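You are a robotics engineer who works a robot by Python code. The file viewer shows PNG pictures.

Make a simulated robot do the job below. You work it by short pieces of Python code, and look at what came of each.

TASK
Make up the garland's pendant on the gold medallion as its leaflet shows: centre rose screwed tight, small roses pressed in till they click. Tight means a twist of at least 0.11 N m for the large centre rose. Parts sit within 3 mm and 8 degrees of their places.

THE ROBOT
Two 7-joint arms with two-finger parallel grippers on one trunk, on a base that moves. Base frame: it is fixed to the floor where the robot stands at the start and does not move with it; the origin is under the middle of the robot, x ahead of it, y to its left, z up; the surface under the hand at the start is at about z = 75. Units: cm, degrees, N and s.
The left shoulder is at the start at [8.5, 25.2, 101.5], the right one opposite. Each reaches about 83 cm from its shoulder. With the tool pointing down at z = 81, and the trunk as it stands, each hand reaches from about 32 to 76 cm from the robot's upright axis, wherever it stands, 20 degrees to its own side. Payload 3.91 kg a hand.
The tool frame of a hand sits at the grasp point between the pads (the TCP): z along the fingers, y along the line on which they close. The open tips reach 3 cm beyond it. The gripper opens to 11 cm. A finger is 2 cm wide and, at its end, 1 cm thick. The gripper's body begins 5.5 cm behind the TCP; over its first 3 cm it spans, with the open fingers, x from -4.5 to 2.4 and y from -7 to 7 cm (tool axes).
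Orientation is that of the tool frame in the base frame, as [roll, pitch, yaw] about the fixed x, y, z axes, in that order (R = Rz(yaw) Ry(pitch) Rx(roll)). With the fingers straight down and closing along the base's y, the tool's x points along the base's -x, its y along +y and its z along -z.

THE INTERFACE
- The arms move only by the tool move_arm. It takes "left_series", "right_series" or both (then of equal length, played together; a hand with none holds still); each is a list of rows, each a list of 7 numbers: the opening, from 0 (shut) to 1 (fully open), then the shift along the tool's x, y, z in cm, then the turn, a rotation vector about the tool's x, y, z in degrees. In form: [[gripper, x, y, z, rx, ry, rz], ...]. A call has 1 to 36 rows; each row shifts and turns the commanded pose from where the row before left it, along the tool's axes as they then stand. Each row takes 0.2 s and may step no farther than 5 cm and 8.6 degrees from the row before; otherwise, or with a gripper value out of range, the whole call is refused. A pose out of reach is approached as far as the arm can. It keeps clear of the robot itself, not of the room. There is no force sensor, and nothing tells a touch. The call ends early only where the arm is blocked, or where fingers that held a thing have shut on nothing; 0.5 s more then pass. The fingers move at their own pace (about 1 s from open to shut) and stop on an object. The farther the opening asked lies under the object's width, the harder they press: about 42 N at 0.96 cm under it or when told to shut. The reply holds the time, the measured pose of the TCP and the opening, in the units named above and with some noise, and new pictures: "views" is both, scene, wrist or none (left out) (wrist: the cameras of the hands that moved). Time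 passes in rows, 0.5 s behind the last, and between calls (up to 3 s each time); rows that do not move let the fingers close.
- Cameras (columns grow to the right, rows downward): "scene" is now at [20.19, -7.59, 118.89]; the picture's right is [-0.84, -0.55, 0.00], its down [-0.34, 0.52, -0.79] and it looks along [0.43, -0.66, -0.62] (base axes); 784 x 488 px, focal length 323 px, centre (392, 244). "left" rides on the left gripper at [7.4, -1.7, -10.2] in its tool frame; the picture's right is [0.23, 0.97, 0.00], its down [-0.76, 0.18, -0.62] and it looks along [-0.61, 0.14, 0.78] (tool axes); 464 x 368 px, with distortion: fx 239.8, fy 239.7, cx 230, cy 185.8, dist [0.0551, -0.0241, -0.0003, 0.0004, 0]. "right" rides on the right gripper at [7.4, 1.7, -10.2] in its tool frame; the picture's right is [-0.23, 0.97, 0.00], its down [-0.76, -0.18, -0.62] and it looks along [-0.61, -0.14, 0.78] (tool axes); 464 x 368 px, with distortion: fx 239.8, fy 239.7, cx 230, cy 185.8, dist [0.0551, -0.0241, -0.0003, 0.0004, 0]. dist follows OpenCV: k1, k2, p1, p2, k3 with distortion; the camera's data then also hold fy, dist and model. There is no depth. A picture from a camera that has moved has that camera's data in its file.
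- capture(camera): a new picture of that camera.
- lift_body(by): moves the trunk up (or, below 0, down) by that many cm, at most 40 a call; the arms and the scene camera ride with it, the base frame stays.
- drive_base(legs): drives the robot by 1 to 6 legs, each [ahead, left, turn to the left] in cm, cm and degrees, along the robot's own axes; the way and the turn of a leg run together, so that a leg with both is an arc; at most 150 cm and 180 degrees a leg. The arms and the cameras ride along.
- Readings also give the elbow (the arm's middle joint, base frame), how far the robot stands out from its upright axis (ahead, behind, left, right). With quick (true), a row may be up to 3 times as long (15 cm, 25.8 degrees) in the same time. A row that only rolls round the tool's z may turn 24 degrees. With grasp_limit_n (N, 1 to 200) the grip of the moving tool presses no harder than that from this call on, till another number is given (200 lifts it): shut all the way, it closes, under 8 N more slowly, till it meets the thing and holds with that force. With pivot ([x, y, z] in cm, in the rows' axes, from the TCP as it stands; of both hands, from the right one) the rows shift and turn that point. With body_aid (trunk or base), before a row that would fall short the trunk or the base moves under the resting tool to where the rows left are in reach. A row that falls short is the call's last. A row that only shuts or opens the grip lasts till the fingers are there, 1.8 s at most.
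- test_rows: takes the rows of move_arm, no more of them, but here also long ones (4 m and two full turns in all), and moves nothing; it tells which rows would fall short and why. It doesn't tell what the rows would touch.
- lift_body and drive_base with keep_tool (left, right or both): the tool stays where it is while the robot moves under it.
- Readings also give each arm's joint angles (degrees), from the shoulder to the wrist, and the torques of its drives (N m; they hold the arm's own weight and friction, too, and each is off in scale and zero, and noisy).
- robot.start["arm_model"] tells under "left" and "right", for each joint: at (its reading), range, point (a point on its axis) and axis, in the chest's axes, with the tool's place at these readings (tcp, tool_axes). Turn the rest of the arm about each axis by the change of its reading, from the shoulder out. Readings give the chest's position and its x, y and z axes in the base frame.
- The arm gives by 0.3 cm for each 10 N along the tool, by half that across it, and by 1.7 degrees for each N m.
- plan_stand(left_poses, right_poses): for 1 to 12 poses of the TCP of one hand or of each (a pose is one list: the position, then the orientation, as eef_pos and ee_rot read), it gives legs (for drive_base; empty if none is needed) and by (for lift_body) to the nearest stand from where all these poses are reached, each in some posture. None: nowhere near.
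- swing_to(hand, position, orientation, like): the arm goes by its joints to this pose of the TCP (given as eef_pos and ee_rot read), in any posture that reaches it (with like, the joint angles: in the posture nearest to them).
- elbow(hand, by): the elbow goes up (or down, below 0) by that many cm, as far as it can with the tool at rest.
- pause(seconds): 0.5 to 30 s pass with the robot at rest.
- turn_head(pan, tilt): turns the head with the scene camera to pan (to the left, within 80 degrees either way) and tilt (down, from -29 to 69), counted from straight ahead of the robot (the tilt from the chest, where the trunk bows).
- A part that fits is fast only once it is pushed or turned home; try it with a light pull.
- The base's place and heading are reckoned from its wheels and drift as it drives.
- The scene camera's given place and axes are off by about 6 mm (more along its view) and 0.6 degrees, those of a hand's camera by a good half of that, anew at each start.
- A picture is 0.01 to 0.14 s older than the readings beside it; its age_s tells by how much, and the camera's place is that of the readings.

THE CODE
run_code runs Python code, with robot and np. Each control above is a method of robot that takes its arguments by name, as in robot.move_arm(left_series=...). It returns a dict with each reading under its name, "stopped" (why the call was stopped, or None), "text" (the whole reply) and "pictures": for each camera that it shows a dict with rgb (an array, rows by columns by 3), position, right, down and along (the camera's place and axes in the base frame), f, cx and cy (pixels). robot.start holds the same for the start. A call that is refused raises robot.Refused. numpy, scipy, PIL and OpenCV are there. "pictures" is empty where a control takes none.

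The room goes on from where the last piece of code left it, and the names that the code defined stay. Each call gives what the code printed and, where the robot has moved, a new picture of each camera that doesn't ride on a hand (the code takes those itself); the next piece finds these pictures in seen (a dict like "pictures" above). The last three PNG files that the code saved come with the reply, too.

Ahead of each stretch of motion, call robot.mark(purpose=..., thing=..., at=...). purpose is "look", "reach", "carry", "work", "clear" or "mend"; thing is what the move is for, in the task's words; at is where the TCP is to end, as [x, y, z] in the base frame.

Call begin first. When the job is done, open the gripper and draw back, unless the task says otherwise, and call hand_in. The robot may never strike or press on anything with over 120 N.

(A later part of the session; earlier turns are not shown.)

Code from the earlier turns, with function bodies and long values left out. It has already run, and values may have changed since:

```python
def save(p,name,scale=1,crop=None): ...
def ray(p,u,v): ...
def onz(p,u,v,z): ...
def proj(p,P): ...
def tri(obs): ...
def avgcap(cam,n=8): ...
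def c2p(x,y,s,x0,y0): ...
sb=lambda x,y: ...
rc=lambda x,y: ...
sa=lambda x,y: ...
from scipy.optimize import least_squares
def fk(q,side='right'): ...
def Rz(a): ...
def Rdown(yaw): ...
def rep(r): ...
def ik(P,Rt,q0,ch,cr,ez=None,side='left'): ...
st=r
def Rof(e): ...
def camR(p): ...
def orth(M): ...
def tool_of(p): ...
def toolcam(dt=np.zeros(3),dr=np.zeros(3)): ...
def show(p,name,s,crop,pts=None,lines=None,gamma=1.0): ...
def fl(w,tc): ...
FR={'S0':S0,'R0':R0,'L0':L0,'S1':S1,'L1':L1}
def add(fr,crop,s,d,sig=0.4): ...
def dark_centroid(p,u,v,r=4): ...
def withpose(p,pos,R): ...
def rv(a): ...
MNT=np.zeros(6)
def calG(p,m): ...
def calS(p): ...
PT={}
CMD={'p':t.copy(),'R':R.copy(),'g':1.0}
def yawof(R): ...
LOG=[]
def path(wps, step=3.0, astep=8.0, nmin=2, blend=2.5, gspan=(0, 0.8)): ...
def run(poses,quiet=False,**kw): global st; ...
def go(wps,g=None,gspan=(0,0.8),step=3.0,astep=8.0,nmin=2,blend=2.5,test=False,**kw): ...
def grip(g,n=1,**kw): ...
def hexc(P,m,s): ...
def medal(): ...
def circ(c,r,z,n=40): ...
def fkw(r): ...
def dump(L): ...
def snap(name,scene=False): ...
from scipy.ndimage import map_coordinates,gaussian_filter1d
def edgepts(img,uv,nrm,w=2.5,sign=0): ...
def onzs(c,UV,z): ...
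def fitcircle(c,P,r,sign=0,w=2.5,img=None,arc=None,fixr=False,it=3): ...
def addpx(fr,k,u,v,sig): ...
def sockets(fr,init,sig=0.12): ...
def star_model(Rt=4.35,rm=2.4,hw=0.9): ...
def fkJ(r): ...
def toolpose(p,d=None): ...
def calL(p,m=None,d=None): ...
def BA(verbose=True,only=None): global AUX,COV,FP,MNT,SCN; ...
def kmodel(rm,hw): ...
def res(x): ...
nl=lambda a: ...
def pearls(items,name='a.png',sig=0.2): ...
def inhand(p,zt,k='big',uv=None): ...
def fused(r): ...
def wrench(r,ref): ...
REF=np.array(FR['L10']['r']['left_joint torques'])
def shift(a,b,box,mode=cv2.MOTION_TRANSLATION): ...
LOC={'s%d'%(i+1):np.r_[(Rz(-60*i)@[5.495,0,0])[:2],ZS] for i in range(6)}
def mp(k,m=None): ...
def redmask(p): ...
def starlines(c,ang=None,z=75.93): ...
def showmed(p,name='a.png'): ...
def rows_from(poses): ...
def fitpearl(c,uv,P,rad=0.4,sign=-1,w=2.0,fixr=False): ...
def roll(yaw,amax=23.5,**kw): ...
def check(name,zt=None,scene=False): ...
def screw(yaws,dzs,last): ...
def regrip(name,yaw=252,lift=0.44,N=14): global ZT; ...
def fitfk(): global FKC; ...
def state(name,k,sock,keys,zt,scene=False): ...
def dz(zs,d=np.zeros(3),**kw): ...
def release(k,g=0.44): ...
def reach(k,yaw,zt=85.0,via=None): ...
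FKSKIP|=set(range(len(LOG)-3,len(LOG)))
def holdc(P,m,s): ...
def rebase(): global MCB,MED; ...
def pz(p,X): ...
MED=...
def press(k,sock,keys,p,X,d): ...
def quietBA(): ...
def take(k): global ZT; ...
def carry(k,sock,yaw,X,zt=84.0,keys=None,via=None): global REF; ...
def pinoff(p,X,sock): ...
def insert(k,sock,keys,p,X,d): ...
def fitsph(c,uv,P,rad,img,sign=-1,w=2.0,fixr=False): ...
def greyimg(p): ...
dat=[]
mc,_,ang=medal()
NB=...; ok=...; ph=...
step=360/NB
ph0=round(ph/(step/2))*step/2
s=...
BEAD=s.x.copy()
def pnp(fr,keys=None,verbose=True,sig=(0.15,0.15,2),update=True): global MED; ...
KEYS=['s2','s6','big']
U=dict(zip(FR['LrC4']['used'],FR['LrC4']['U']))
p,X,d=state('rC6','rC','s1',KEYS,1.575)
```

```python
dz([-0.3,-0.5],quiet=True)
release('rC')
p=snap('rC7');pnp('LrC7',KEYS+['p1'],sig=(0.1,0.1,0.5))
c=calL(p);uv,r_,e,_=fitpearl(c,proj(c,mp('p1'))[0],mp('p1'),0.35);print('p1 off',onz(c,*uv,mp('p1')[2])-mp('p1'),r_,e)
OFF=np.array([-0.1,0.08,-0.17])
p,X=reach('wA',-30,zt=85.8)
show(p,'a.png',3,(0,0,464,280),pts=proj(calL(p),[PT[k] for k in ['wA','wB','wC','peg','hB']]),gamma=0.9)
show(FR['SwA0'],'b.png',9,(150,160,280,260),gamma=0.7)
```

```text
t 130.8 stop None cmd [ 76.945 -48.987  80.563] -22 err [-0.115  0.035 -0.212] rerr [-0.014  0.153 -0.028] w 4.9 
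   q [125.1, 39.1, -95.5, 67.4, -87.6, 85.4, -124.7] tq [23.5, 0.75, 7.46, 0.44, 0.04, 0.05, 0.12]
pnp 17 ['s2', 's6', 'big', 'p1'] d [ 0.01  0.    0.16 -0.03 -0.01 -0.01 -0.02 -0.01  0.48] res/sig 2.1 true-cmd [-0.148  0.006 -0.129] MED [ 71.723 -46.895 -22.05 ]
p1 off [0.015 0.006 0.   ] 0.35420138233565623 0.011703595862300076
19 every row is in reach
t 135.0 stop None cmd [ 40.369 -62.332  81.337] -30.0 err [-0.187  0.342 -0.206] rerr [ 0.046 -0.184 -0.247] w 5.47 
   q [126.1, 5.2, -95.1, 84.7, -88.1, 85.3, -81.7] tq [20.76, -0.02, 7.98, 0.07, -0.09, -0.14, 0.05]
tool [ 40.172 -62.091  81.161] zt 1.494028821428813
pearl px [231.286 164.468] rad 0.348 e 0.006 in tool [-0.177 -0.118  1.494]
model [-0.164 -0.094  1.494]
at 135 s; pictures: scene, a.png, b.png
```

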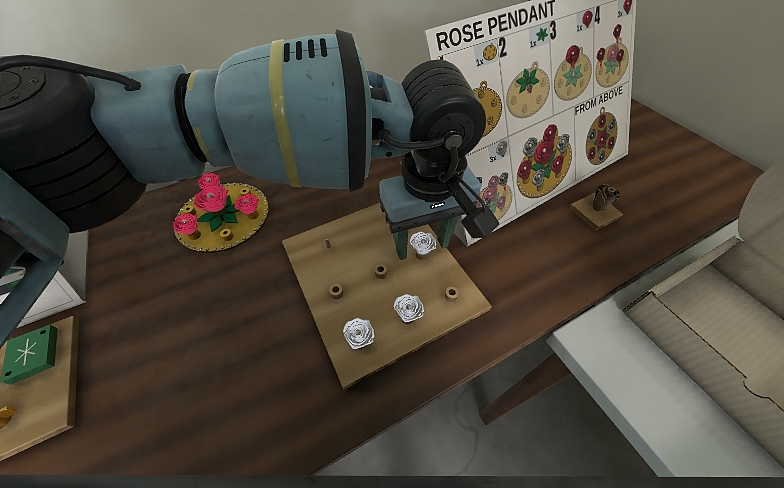

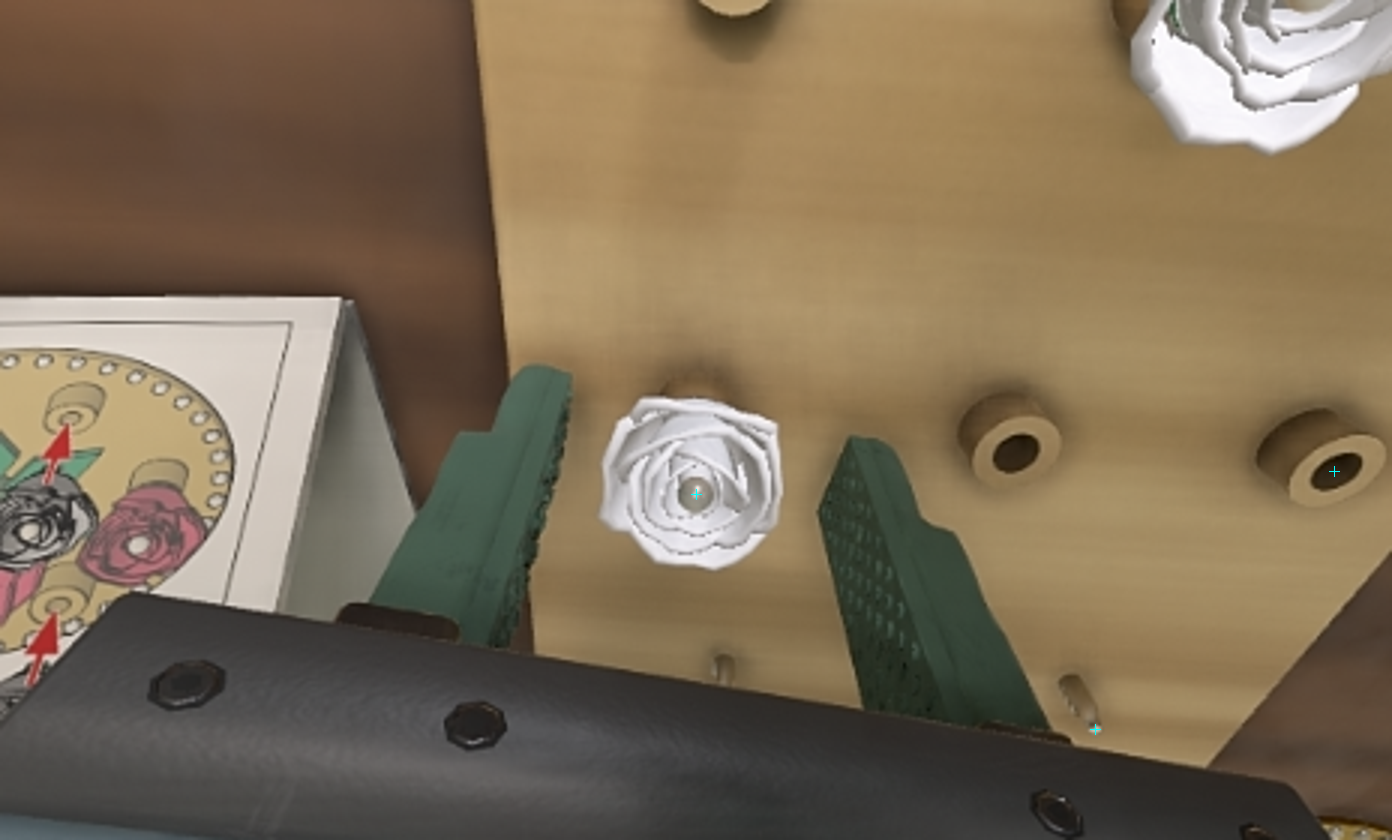

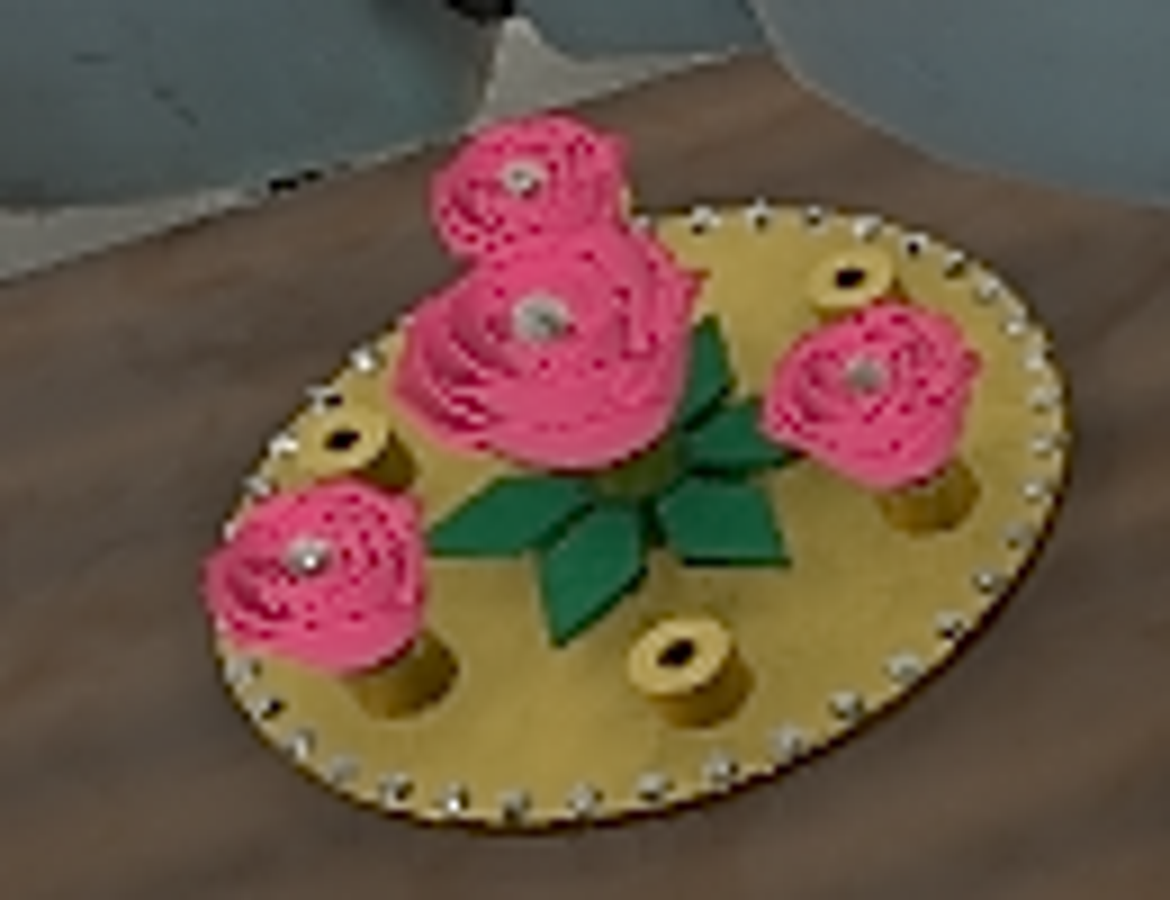

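```python
HK={'hB':'rB','hA':'rA','hC':'rC','gA':'wA','gB':'wB','gC':'wC'}
def holders(fr,hs,sfr=None):
    c=calL(FR[fr])
    for h in hs:
        P0=np.r_[PT[HK[h]][:2],PT['hB'][2]];uv=proj(c,P0)[0]
        if not(14<uv[0]<452 and 14<uv[1]<225): continue
        P,r_,e=fitcircle(c,P0,0.48 if h[0]=='h' else 0.38,sign=1,w=3);print(h,P-P0,round(r_,3),round(e,3))
        if e<0.015:
            addpx(fr,h,*proj(c,P)[0],0.15)
            if h not in PT:
                PT[h]=P0;cs=calS(FR[sfr]);u,v,_=dark_centroid(cs,*proj(cs,P0)[0],4);addpx(sfr,h,u,v,0.7)
pearls([('LwA0','wA')],'c.png',0.1);holders('LwA0',['hA','hB'],'SwA0')
quietBA()
X=take('wA')
def carry(k,sock,yaw,X,zt=84.0,keys=None,via=None):
    R=Rdown(yaw);P=mp(sock)-R@[X[0],X[1],0]+[0,0,X[2]+2.36+1.05]
    tg=P-OFF;s=CMD['p'].copy();s[2]=zt;u=(s-tg)[:2];u/=np.linalg.norm(u)
    W=[(s,None)]+(via or [])+[([tg[0]+0.1*u[0],tg[1]+0.1*u[1],zt],yaw),(tg+[0,0,0.75],yaw)]
    Y=path(W,2.8,8.5,2,1.4);poses=[(y[:3],y[3],CMD['g']) for y in Y]+[(tg+[0,0,z],yaw,CMD['g']) for z in (0.3,0.1,0)]
    tx=robot.test_rows(left_series=rows_from(poses))['text'];print(len(poses),tx);assert tx.startswith('every')
    robot.mark(purpose='carry',thing='small %s rose to its socket on the medallion'%('red' if k[0]=='r' else 'white'),at=[float(P[0]),float(P[1]),float(P[2]-0.7)])
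    run(poses)
    global REF
    REF=np.array(st['left_joint torques'])
    p=snap(k+'2',True);pnp('L'+k+'2',keys,sig=(0.07,0.07,0.4));X=inhand(p,X[2],k,proj(toolcam(MNT[:3],MNT[3:]),X)[0])
    return p,X,pinoff(p,X,sock)
OFF=np.array([-0.13,0.08,-0.18]);KEYS=['big','p1','p3','s4','s6']
p,X,d=carry('wA','s2',-73,X,zt=85.2,keys=KEYS)
showmed(p);show(FR['SwA2'],'b.png',9,(160,140,290,255),gamma=0.7)
```

```text
LwA0 wA [231.29  164.479] [-0.463  0.124] 0.349 0.007
hA [-0.018 -0.016  0.   ] 0.485 0.007
hB [0.006 0.023 0.   ] 0.485 0.005
LrC0 rms 0.06 [ 0.03  0.02  0.01  0.   -0.   -0.01] []
LwA0 rms 0.03 [ 0.02  0.01 -0.02 -0.01  0.   -0.01] []
SwA0 rms 0.09  []
cost 60.8 mount [-0.217 -0.208  0.166  0.178  0.137 -0.218] +- [0.026 0.019 0.045 0.049 0.063 0.061]
scene [-0.189  0.295  0.085 -0.05  -0.301  0.085] odo [ 0.418 -0.115  0.061]
rC [ 32.781 -59.409  79.681] [0.03 0.03 0.05]
wB [ 35.277 -52.844  79.686] [0.03 0.03 0.05]
wC [ 37.765 -46.294  79.697] [0.03 0.04 0.05]
wA [ 40.267 -62.26   79.675] [0.02 0.03 0.05]
tool [ 40.185 -62.078  81.146] rose in tool [-0.16  -0.119  1.471]
t 136.3 stop None cmd [ 40.412 -62.481  81.337] -30.0 err [-0.172  0.304 -0.088] rerr [ 0.019 -0.16  -0.182] w 3.37 
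   q [126.1, 4.9, -95.1, 84.1, -88.1, 85.3, -82.1] tq [21.57, -0.02, 7.86, 0.26, 0.01, -0.03, 0.11]
pearl px [233.86  163.517] rad 0.348 e 0.007 in tool [-0.071  0.009  1.48 ]
19 every row is in reach
t 140.5 stop None cmd [ 72.585 -52.35   81.582] -73 err [-0.142 -0.126 -0.319] rerr [ 0.245 -0.163 -0.315] w 3.37 
   q [124.6, 34.7, -92.8, 70.1, -89.3, 87.5, -168.8] tq [23.24, 0.25, 7.36, 0.35, -0.04, -0.08, 0.09]
pnp 10 ['big', 'p1', 'p3', 's6'] d [ 0.01  0.03  0.09  0.01 -0.02  0.   -0.   -0.02 -0.07] res/sig 1.2 true-cmd [-0.194 -0.069 -0.315] MED [ 71.72  -46.914 -22.125]
pearl px [234.031 163.504] rad 0.347 e 0.01 in tool [-0.068  0.018  1.48 ]
pearl above seat 0.914 socket - pin [0.049 0.104]
at 141 s; pictures: scene, c.png, a.png, b.png
```

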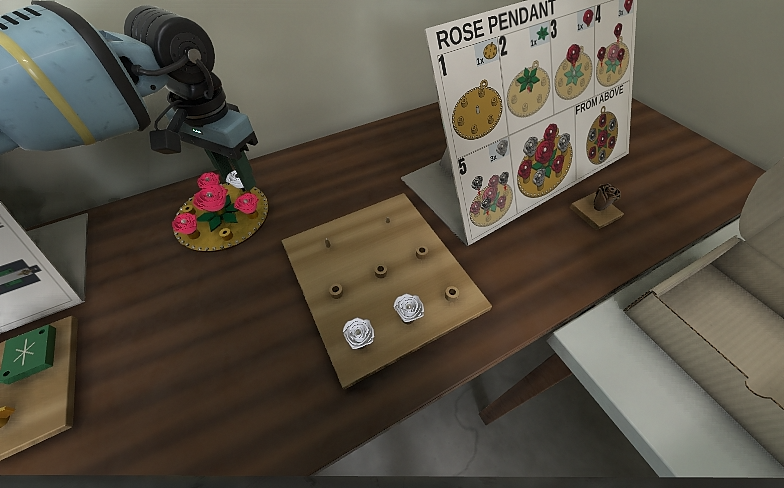

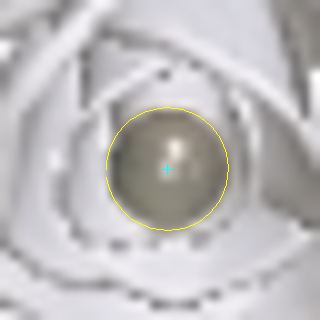

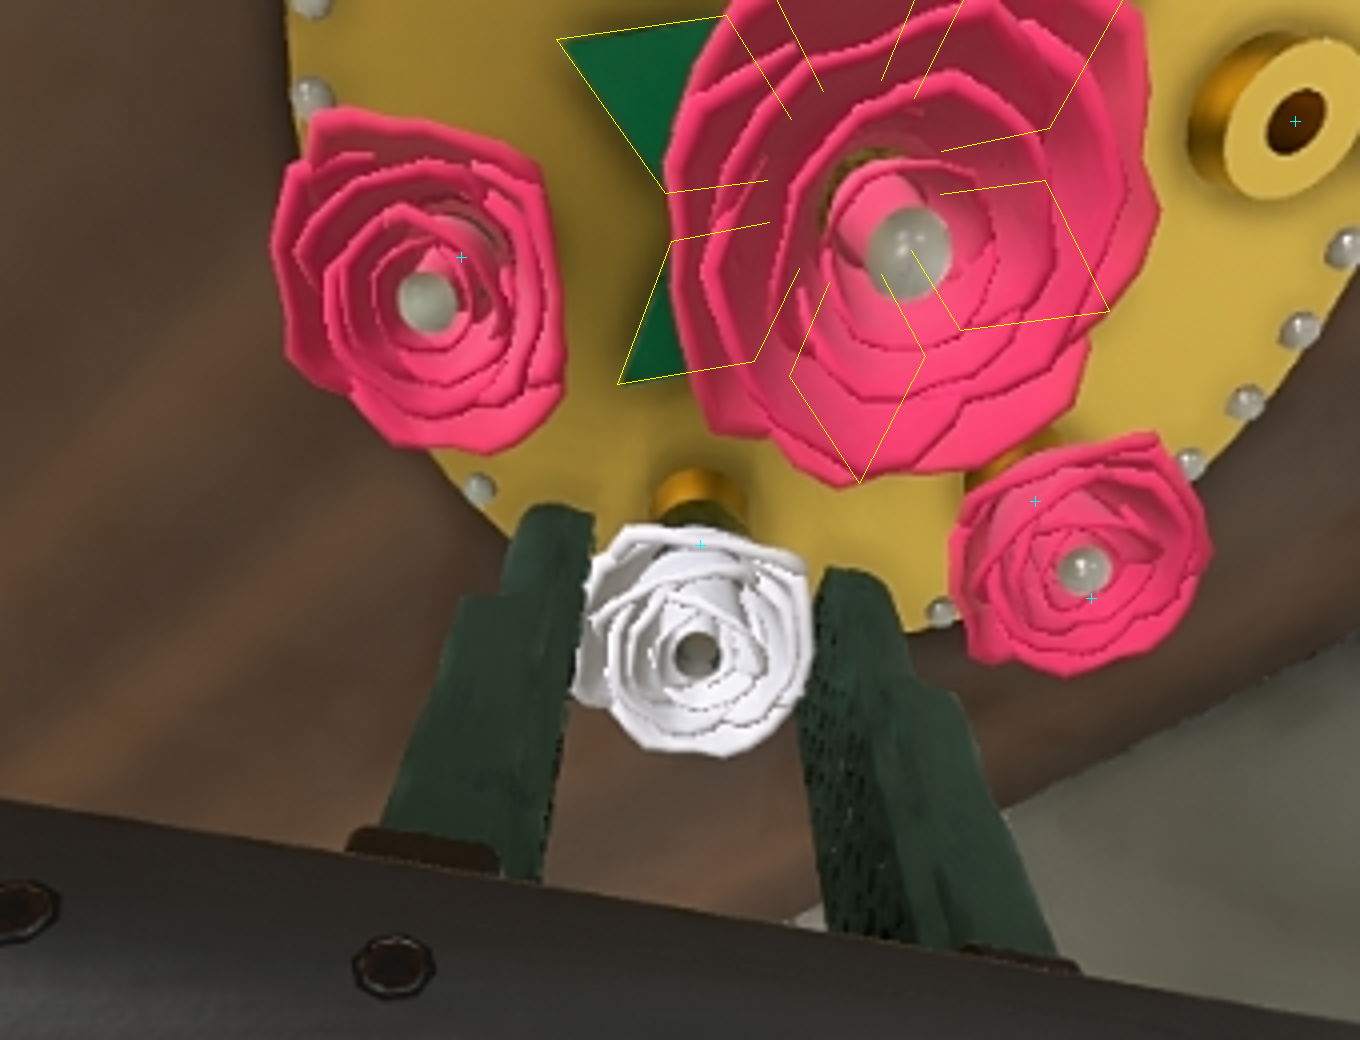

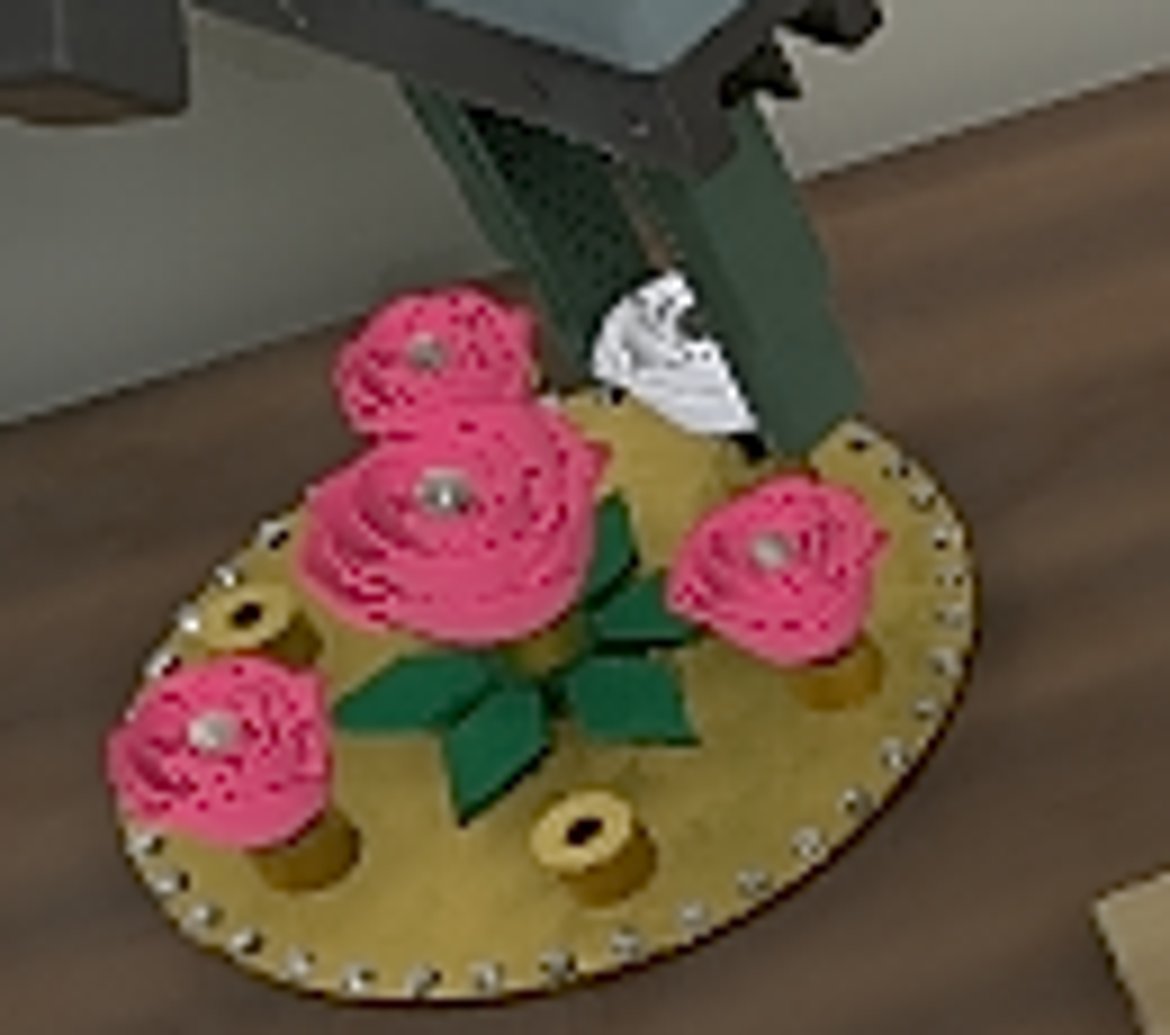

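```python
def state(name,k,sock,keys,zt,scene=False):
    p=snap(name,scene);pnp('L'+name,keys,sig=(0.05,0.05,0.3));Xn=inhand(p,zt,k,proj(toolcam(MNT[:3],MNT[3:]),XH)[0])
    Xn=XH if np.linalg.norm(Xn-XH)<0.06 else Xn
    d=pinoff(p,Xn,sock);print('force',wrench(st,REF)[0]);return p,Xn,d
def press(k,sock,keys,p,X,d):
    seat=LOC['p1'][2]
    P=mp(sock);robot.mark(purpose='work',thing='small %s rose: press in till it clicks, then a light pull'%('red' if k[0]=='r' else 'white'),at=[float(P[0]),float(P[1]),float(seat+X[2])])
    h=pz(p,X)-seat+0.75
    dz([-0.25*h,-0.5*h,-0.75*h,-h],0.5*d);FKSKIP.add(len(LOG)-1)
    p,X,d=state(k+'4',k,sock,keys,X[2]);U=dict(zip(p['used'],p['U']));r4=st;print('seated offset in tool',toolpose(p)[1].T@d)
    dz([0.45,0.8,1.02,1.12]);FKSKIP.add(len(LOG)-1)
    p,X,d=state(k+'5',k,sock,keys,X[2],True);print('hand rise',fkw(st)[0]-fkw(r4)[0],'px change',np.mean([u-U[n] for n,u in zip(p['used'],p['U']) if n in U],0))
    return p,X,d
XH=X.copy()
p,X,d,ok=insert('wA','s2',KEYS,p,X,d)
if ok: p,X,d=press('wA','s2',KEYS,p,X,d)
showmed(p)
```

```text
t 141.5 stop None cmd [ 72.628 -52.257  81.468] -73 err [-0.116  0.094 -0.387] rerr [ 0.274 -0.174 -0.331] w 3.37 
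   q [124.5, 35.2, -92.9, 70.8, -89.4, 87.3, -168.6] tq [23.23, 0.73, 7.45, 0.58, 0.0, -0.07, 0.11]
pnp 10 ['big', 'p1', 'p3', 's6'] d [-0.03 -0.01  0.11  0.02 -0.02  0.    0.01  0.   -0.02] res/sig 1.4 true-cmd [-0.276  0.064 -0.32 ] MED [ 71.732 -46.911 -22.143]
pearl px [234.038 163.493] rad 0.347 e 0.01 in tool [-0.067  0.018  1.48 ]
pearl above seat 0.795 socket - pin [ 0.095 -0.119]
force [ 0.2 -0.1 -0.2]
t 142.5 stop None cmd [ 72.709 -52.358  81.022] -73 err [-0.055  0.186 -0.118] rerr [ 0.312 -0.148 -0.277] w 3.37 
   q [124.2, 34.9, -92.9, 70.0, -89.5, 87.0, -169.0] tq [23.11, -0.09, 7.48, 0.3, 0.05, 0.0, 0.05]
pnp 10 ['big', 'p1', 'p3', 's6'] d [-0.04 -0.01  0.05  0.03 -0.   -0.    0.02  0.01  0.08] res/sig 1.2 true-cmd [-0.18   0.042 -0.208] MED [ 71.749 -46.906 -22.066]
pearl px [234.042 163.499] rad 0.347 e 0.01 in tool [-0.067  0.019  1.48 ]
pearl above seat 0.462 socket - pin [-0.055  0.012]
force [ 0.5 -0.3 -0.2]
FREE
t 143.4 stop None cmd [ 72.681 -52.352  79.811] -73 err [-0.21   0.035  0.411] rerr [-0.018 -0.145 -0.376] w 3.37 
   q [123.5, 34.8, -92.9, 69.8, -89.8, 86.3, -169.2] tq [14.73, 0.14, 3.78, -0.05, -0.41, -0.5, 0.06]
pnp 10 ['big', 'p1', 'p3', 's6'] d [-0.02 -0.02  0.09  0.01 -0.    0.01  0.01  0.01 -0.04] res/sig 1.3 true-cmd [-0.183  0.034  0.449] MED [ 71.758 -46.896 -22.109]
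pearl px [234.031 163.491] rad 0.347 e 0.006 in tool [-0.067  0.018  1.48 ]
pearl above seat -0.092 socket - pin [-0.019  0.041]
force [-2.   2.2 14.8]
seated offset in tool [ 0.044 -0.006 -0.   ]
t 144.7 stop None cmd [ 72.681 -52.352  80.931] -73 err [-0.125 -0.095 -0.36 ] rerr [ 0.073 -0.131 -0.312] w 3.37 
   q [125.0, 34.8, -94.4, 70.1, -88.5, 86.1, -168.9] tq [23.97, -0.3, 7.86, 0.67, 0.05, 0.07, 0.15]
pnp 9 ['big', 'p1', 'p3', 's6'] d [-0.02  0.04 -0.22  0.96  0.29 -0.    0.01 -0.02  0.02] res/sig 4.7 true-cmd [-0.179  0.009 -0.609] MED [ 71.764 -46.913 -22.087]
pearl px [234.049 163.398] rad 0.347 e 0.011 in tool [-0.06   0.017  1.48 ]
pearl above seat -0.032 socket - pin [ 0.012 -0.031]
force [ 0.7 -0.6 -1.8]
hand rise [ 0.007 -0.074  0.36 ] px change [-1.297  0.379]
at 145 s; pictures: scene, a.png
```

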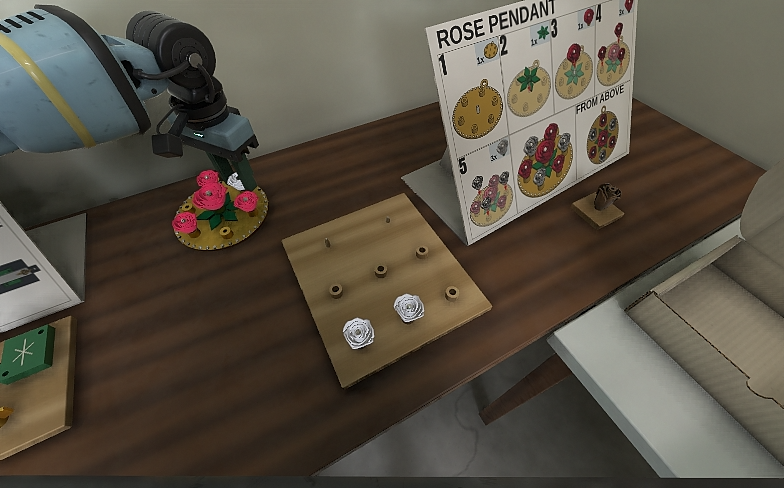

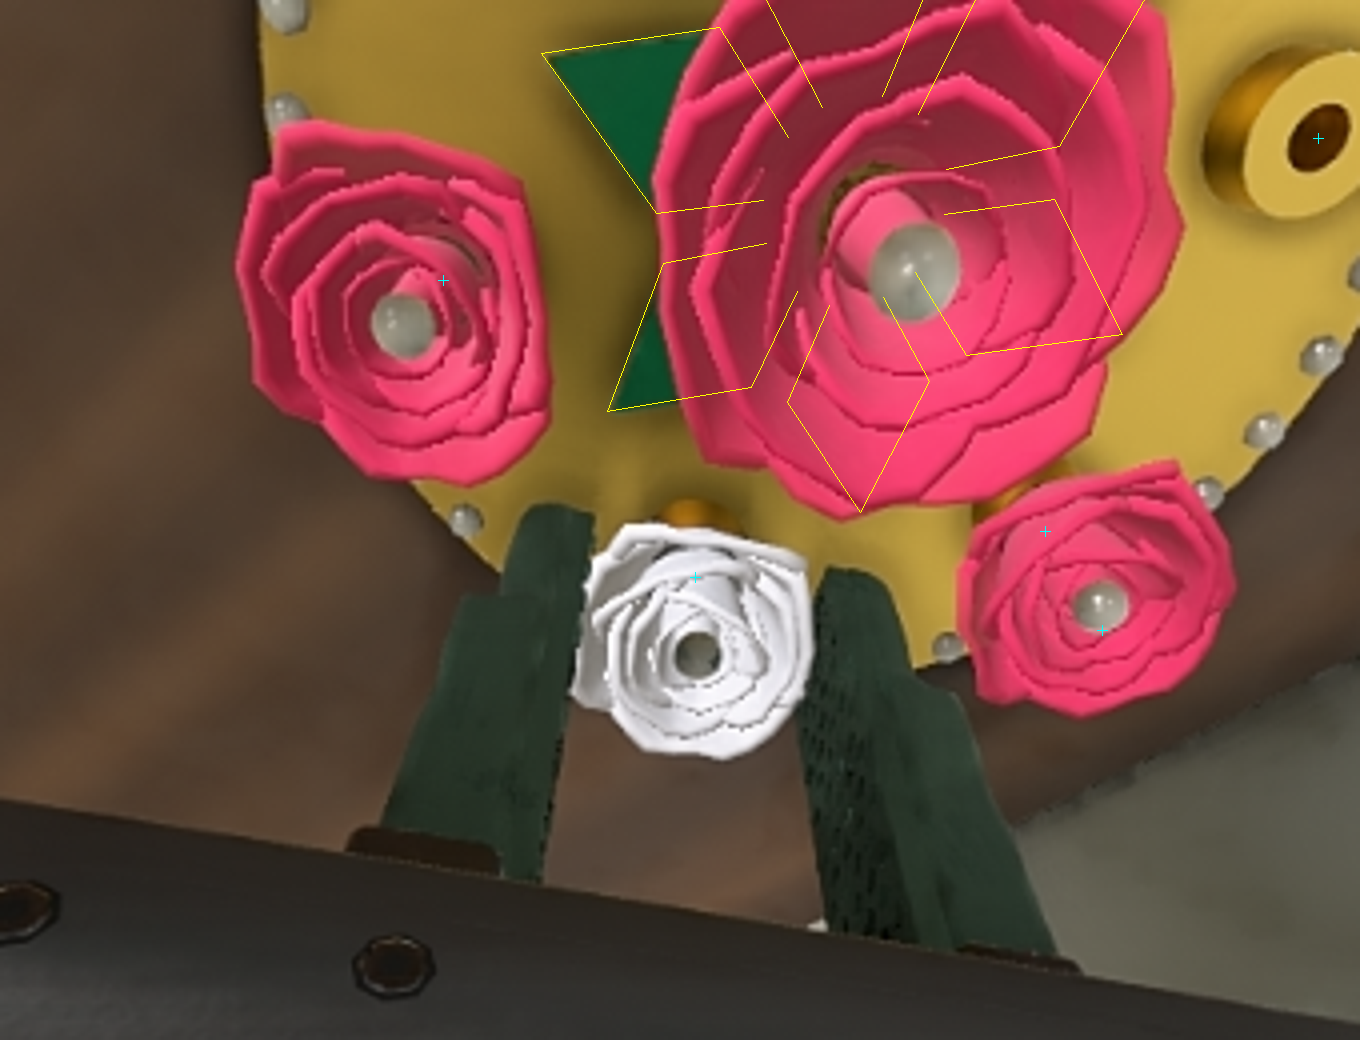

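```python
dz([-0.28,-0.46],quiet=True)
release('wA',0.39)
def after(name,keys,pk):
    p=snap(name);pnp('L'+name,keys,sig=(0.1,0.1,0.5))
    c=calL(p);uv,r_,e,_=fitpearl(c,proj(c,mp(pk))[0],mp(pk),0.35,sign=0,fixr=True);print(pk,'off',onz(c,*uv,mp(pk)[2])-mp(pk),r_,e)
after('wA7',KEYS,'p2')
OFF=np.array([-0.13,0.17,-0.18])
p,X=reach('wB',-40,zt=85.2)
show(p,'a.png',3,(0,0,464,280),pts=proj(calL(p),[PT[k] for k in ['wB','wC','peg','hB','hA']]),gamma=0.9)
show(FR['SwB0'],'b.png',9,(150,160,280,260),gamma=0.7)
```

```text
t 147.0 stop None cmd [ 72.681 -52.352  80.471] -73 err [-0.185  0.157 -0.308] rerr [-0.023  0.303 -0.336] w 4.28 
   q [124.5, 35.0, -94.3, 70.0, -88.4, 85.7, -169.2] tq [23.78, 0.84, 7.34, 0.44, 0.05, 0.06, 0.13]
pnp 10 ['big', 'p1', 'p3', 's6'] d [-0.01 -0.02  0.14  0.02  0.   -0.01  0.01  0.03  0.25] res/sig 1.8 true-cmd [-0.132  0.066 -0.211] MED [ 71.774 -46.88  -21.834]
p2 off [-0.015  0.015  0.   ] 0.33674958671832483 0.005671647442446526
18 every row is in reach
t 151.0 stop None cmd [ 35.407 -53.014  81.366] -40.0 err [-0.21   0.182 -0.315] rerr [-0.189  0.091 -0.463] w 5.45 
   q [126.8, 11.2, -95.0, 109.7, -89.8, 84.9, -73.0] tq [18.57, 0.44, 8.02, 0.8, 0.01, -0.12, 0.11]
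tool [ 35.239 -52.948  81.053] zt 1.3667500135305914
pearl px [234.369 164.57 ] rad 0.347 e 0.011 in tool [-0.061  0.035  1.367]
model [0.04  0.108 1.366]
at 151 s; pictures: scene, a.png, b.png
```

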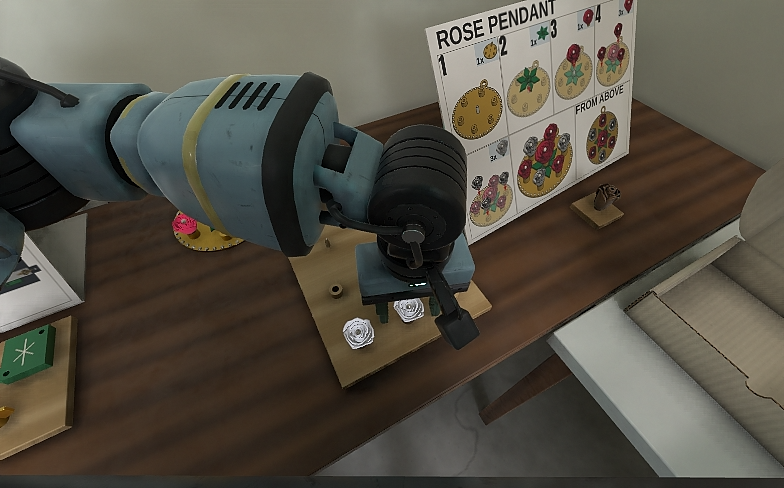

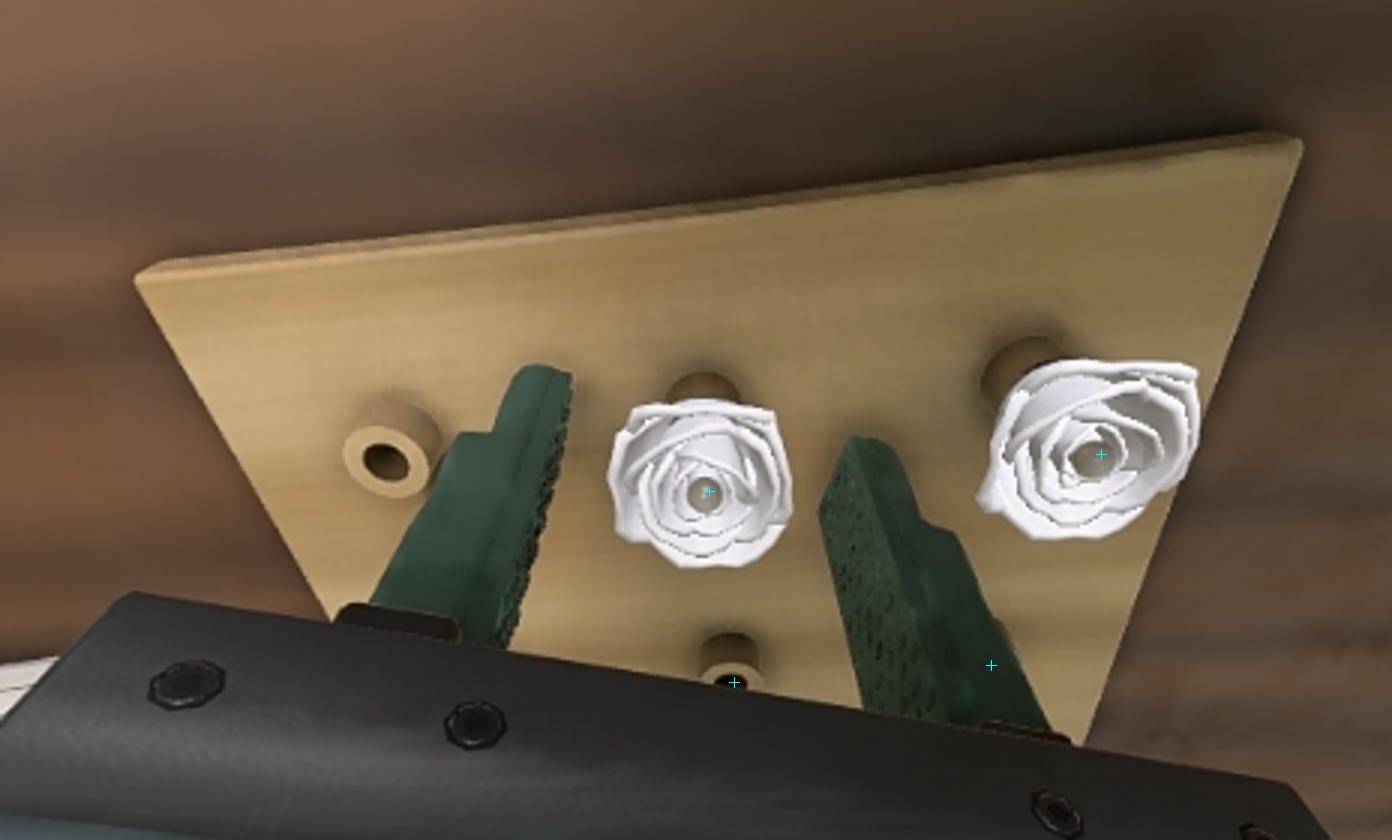

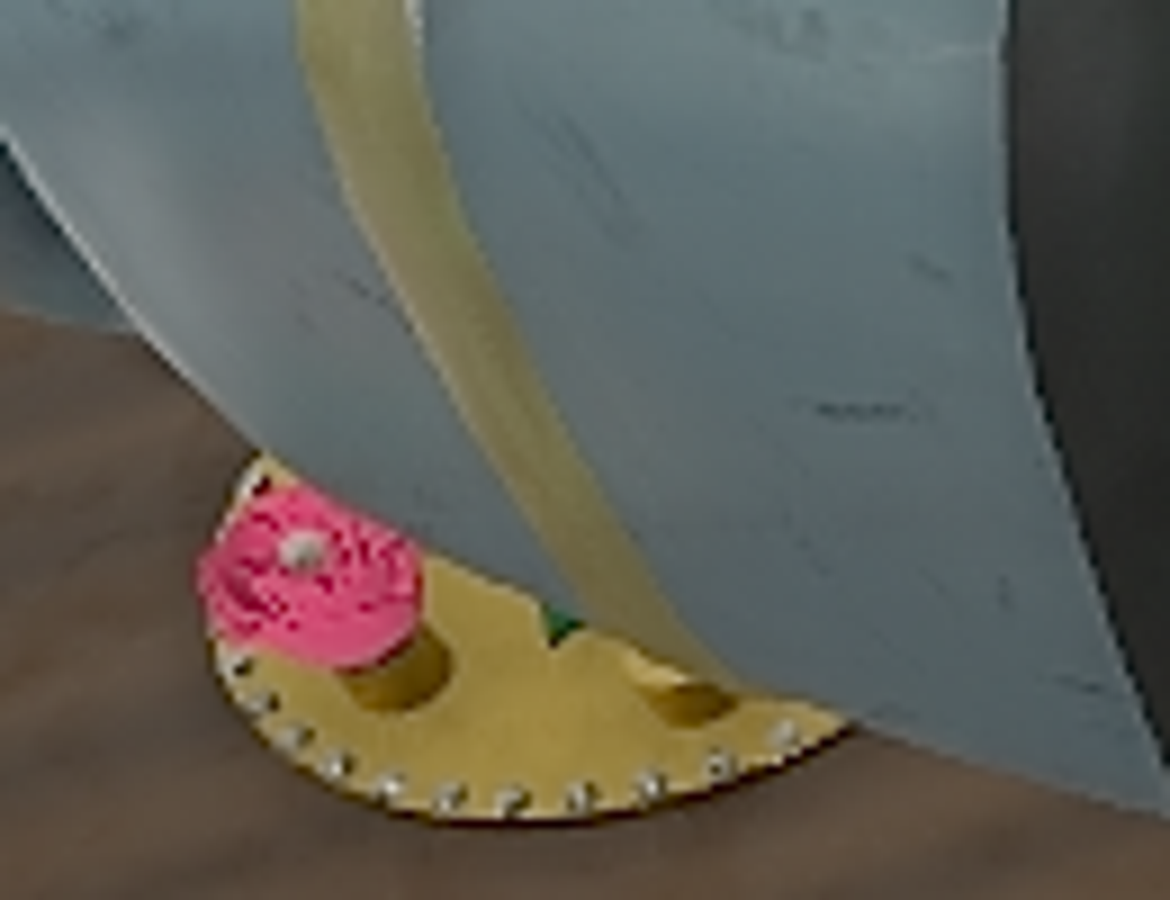

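```python
pearls([('LwB0','wB'),('LwB0','wC')],'c.png',0.1);pearls([('LwB0','wB'),('LwB0','wC')],'c.png',0.1);holders('LwB0',['hC'],'SwA0')
quietBA()
X=take('wB')
OFF=np.array([-0.2,0.15,-0.25]);KEYS=['big','p5','p3']
p,X,d=carry('wB','s4',-22,X,zt=85.0,keys=KEYS)
showmed(p);show(FR['SwB2'],'b.png',9,(160,140,290,255),gamma=0.7)
```

```text
LwB0 wB [234.382 164.537] [-1.669  1.177] 0.34 0.005
LwB0 wC [363.927 153.014] [-2.861  1.747] 0.35 0.011
LwB0 wB [234.369 164.534] [-1.682  1.174] 0.34 0.005
LwB0 wC [363.867 153.022] [-2.921  1.755] 0.35 0.01
hC [ 0.025 -0.098  0.   ] 0.484 0.006
LwA0 rms 0.03 [ 0.02 -0.01 -0.02 -0.01  0.   -0.02] []
SwA0 rms 0.12  []
LwB0 rms 0.05 [-0.02  0.09  0.01 -0.    0.    0.02] []
cost 64.4 mount [-0.206 -0.21   0.154  0.193  0.115 -0.246] +- [0.025 0.019 0.044 0.048 0.063 0.06 ]
scene [-0.207  0.242  0.093 -0.028 -0.313  0.135] odo [ 0.343 -0.168  0.113]
rC [ 32.782 -59.421  79.709] [0.03 0.03 0.05]
wB [ 35.274 -52.865  79.709] [0.03 0.02 0.04]
wC [ 37.761 -46.34   79.725] [0.03 0.03 0.05]
wA [ 40.265 -62.269  79.7  ] [0.02 0.03 0.05]
tool [ 35.212 -52.851  81.066] rose in tool [-0.054  0.034  1.356]
t 152.3 stop None cmd [ 35.466 -53.004  81.366] -40.0 err [-0.266  0.208 -0.163] rerr [-0.11   0.034  0.072] w 3.39 
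   q [126.8, 11.4, -94.9, 109.9, -89.7, 84.9, -72.5] tq [18.56, 0.59, 7.97, 0.47, 0.02, -0.04, 0.13]
pearl px [233.754 163.571] rad 0.347 e 0.01 in tool [-0.036 -0.006  1.417]
19 every row is in reach
t 156.5 stop None cmd [ 66.843 -44.965  81.6  ] -22 err [-0.117  0.106 -0.29 ] rerr [0.196 0.352 0.018] w 3.34 
   q [126.7, 48.8, -95.7, 98.0, -88.9, 85.8, -103.8] tq [19.2, -0.32, 8.04, 0.84, -0.04, -0.1, 0.15]
pnp 4 ['p3'] d [ 0.02 -0.01  0.02  0.02 -0.01  0.   -0.02  0.01 -0.01] res/sig 1.7 true-cmd [-0.07   0.099 -0.215] MED [ 71.76  -46.871 -21.844]
pearl px [233.709 163.492] rad 0.337 e 0.006 in tool [-0.032 -0.01   1.417]
pearl above seat 1.084 socket - pin [-0.115  0.05 ]
at 157 s; pictures: scene, c.png, a.png, b.png
```

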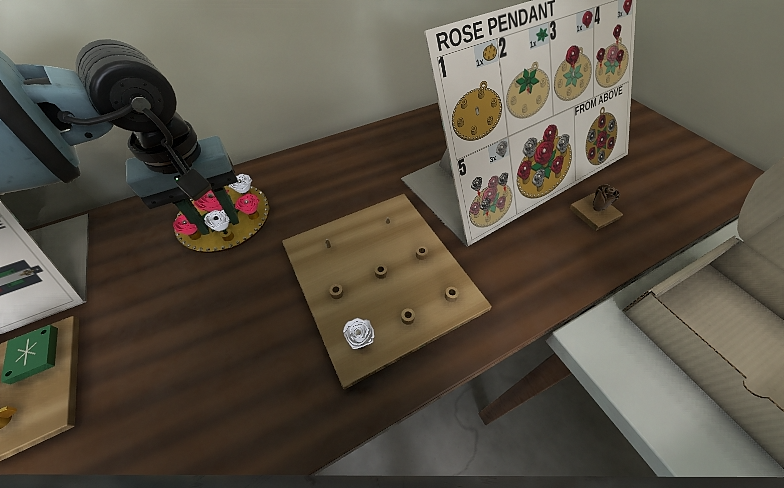

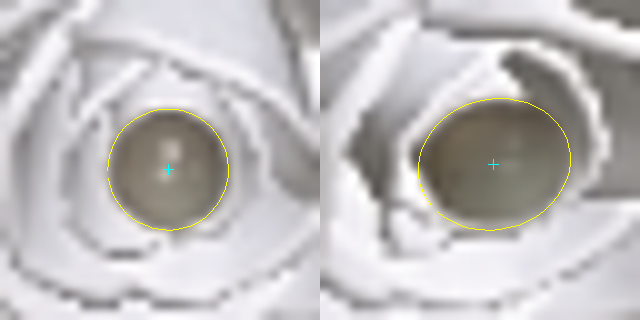

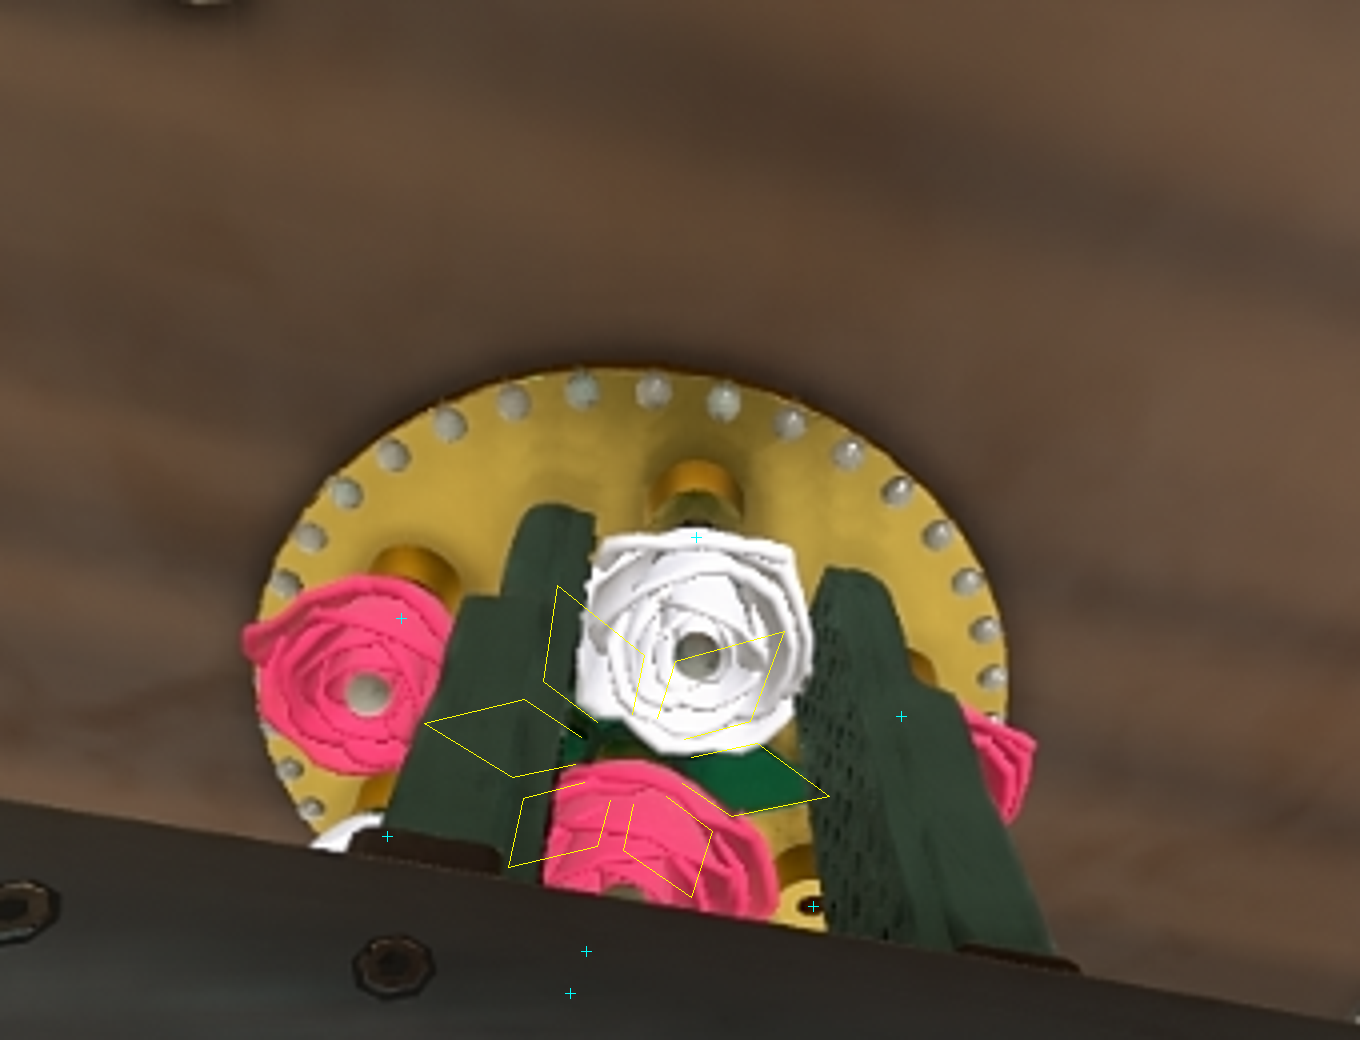

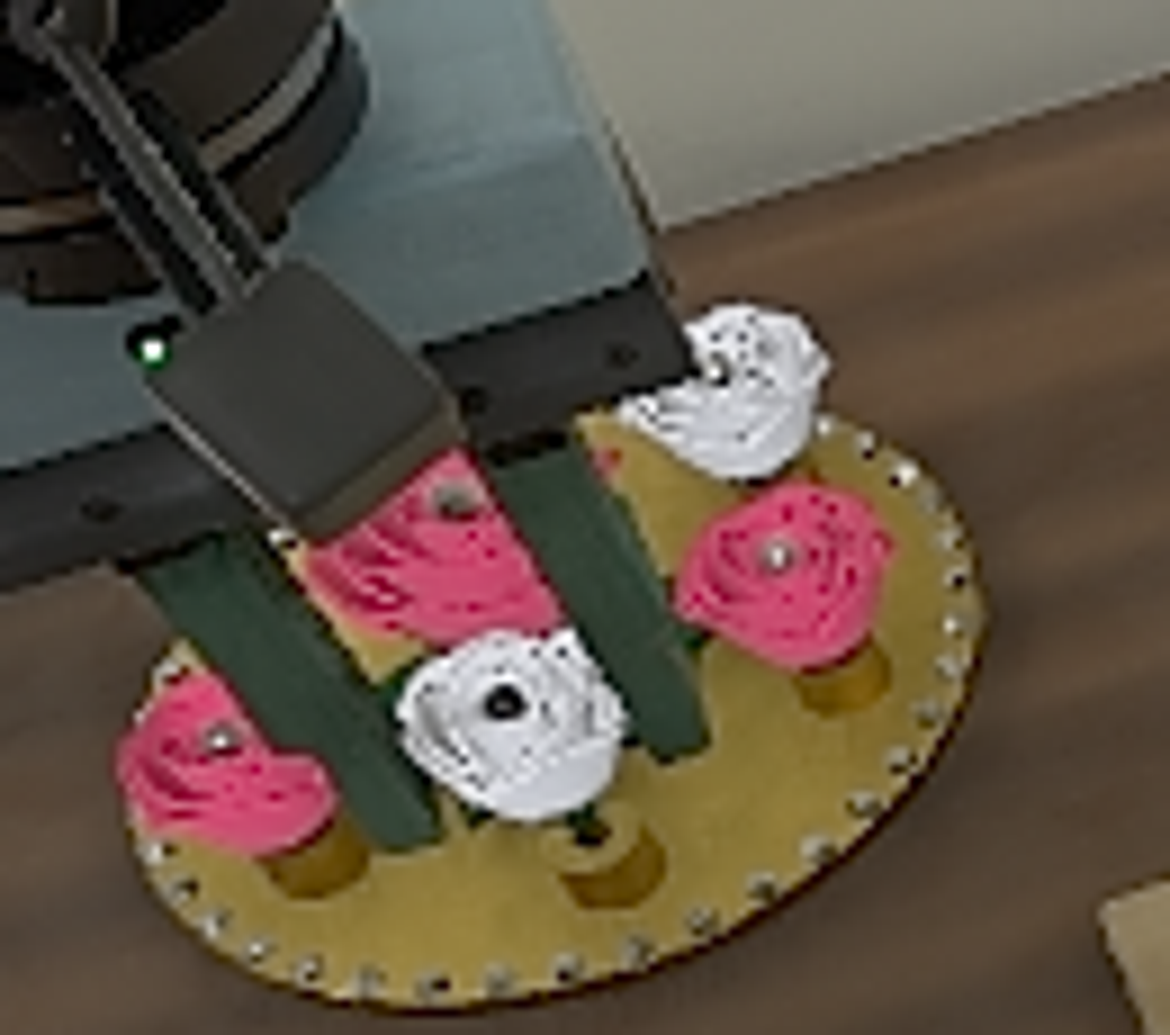

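```python
c=calL(p);g=greyimg(p)
for i in range(40):
    uv0=proj(c,mp('b%d'%i))[0]
    if 16<uv0[1]<175:
        uv,r_,e,gm=fitsph(c,uv0,mp('b%d'%i),0.246,g,w=3);print(i,uv0.round(),(uv-uv0).round(2),round(r_,3),round(e,3),round(gm,1))
P=mp('s4');show(c,'a.png',8,(130,85,320,160),pts=proj(c,[mp('b%d'%i) for i in range(40)]),lines=[proj(c,L) for L in [circ(P,0.346,P[2]),circ(P,0.87,P[2]),circ(P,0.87,P[2]-1.1)]],gamma=0.8)
```

```text
13 [308. 170.] [ 0.09 -0.05] 0.23 0.008 5.9
14 [307. 158.] [ 0.2 -0.4] 0.219 0.022 5.8
15 [302. 145.] [-0.29  0.03] 0.22 0.008 5.9
16 [295. 134.] [ 0.49 -0.79] 0.253 0.019 5.8
17 [285. 123.] [-0.28  0.24] 0.221 0.008 6.0
18 [272. 113.] [ 0.07 -0.79] 0.271 0.017 5.9
19 [257. 106.] [ 0.12 -0.81] 0.279 0.016 5.9
20 [241. 100.] [-0.07 -0.34] 0.289 0.02 8.1
21 [223.  97.] [-0.11 -0.65] 0.294 0.013 6.7
22 [205.  97.] [-0.26 -0.46] 0.28 0.02 6.5
23 [188. 100.] [-0.41 -0.5 ] 0.277 0.024 5.9
24 [171. 106.] [-0.27 -0.74] 0.272 0.025 6.5
25 [157. 114.] [-0.6  -0.66] 0.256 0.021 6.4
26 [145. 123.] [-0.73 -1.01] 0.269 0.023 6.1
27 [136. 134.] [-0.31 -0.13] 0.25 0.014 5.8
28 [130. 146.] [-0.26 -0.27] 0.225 0.023 4.7
29 [127. 158.] [-1.41  1.35] 0.383 0.024 0.8
30 [126. 170.] [-0.65 -0.74] 0.208 0.019 0.7
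at 157 s; pictures: a.png
```

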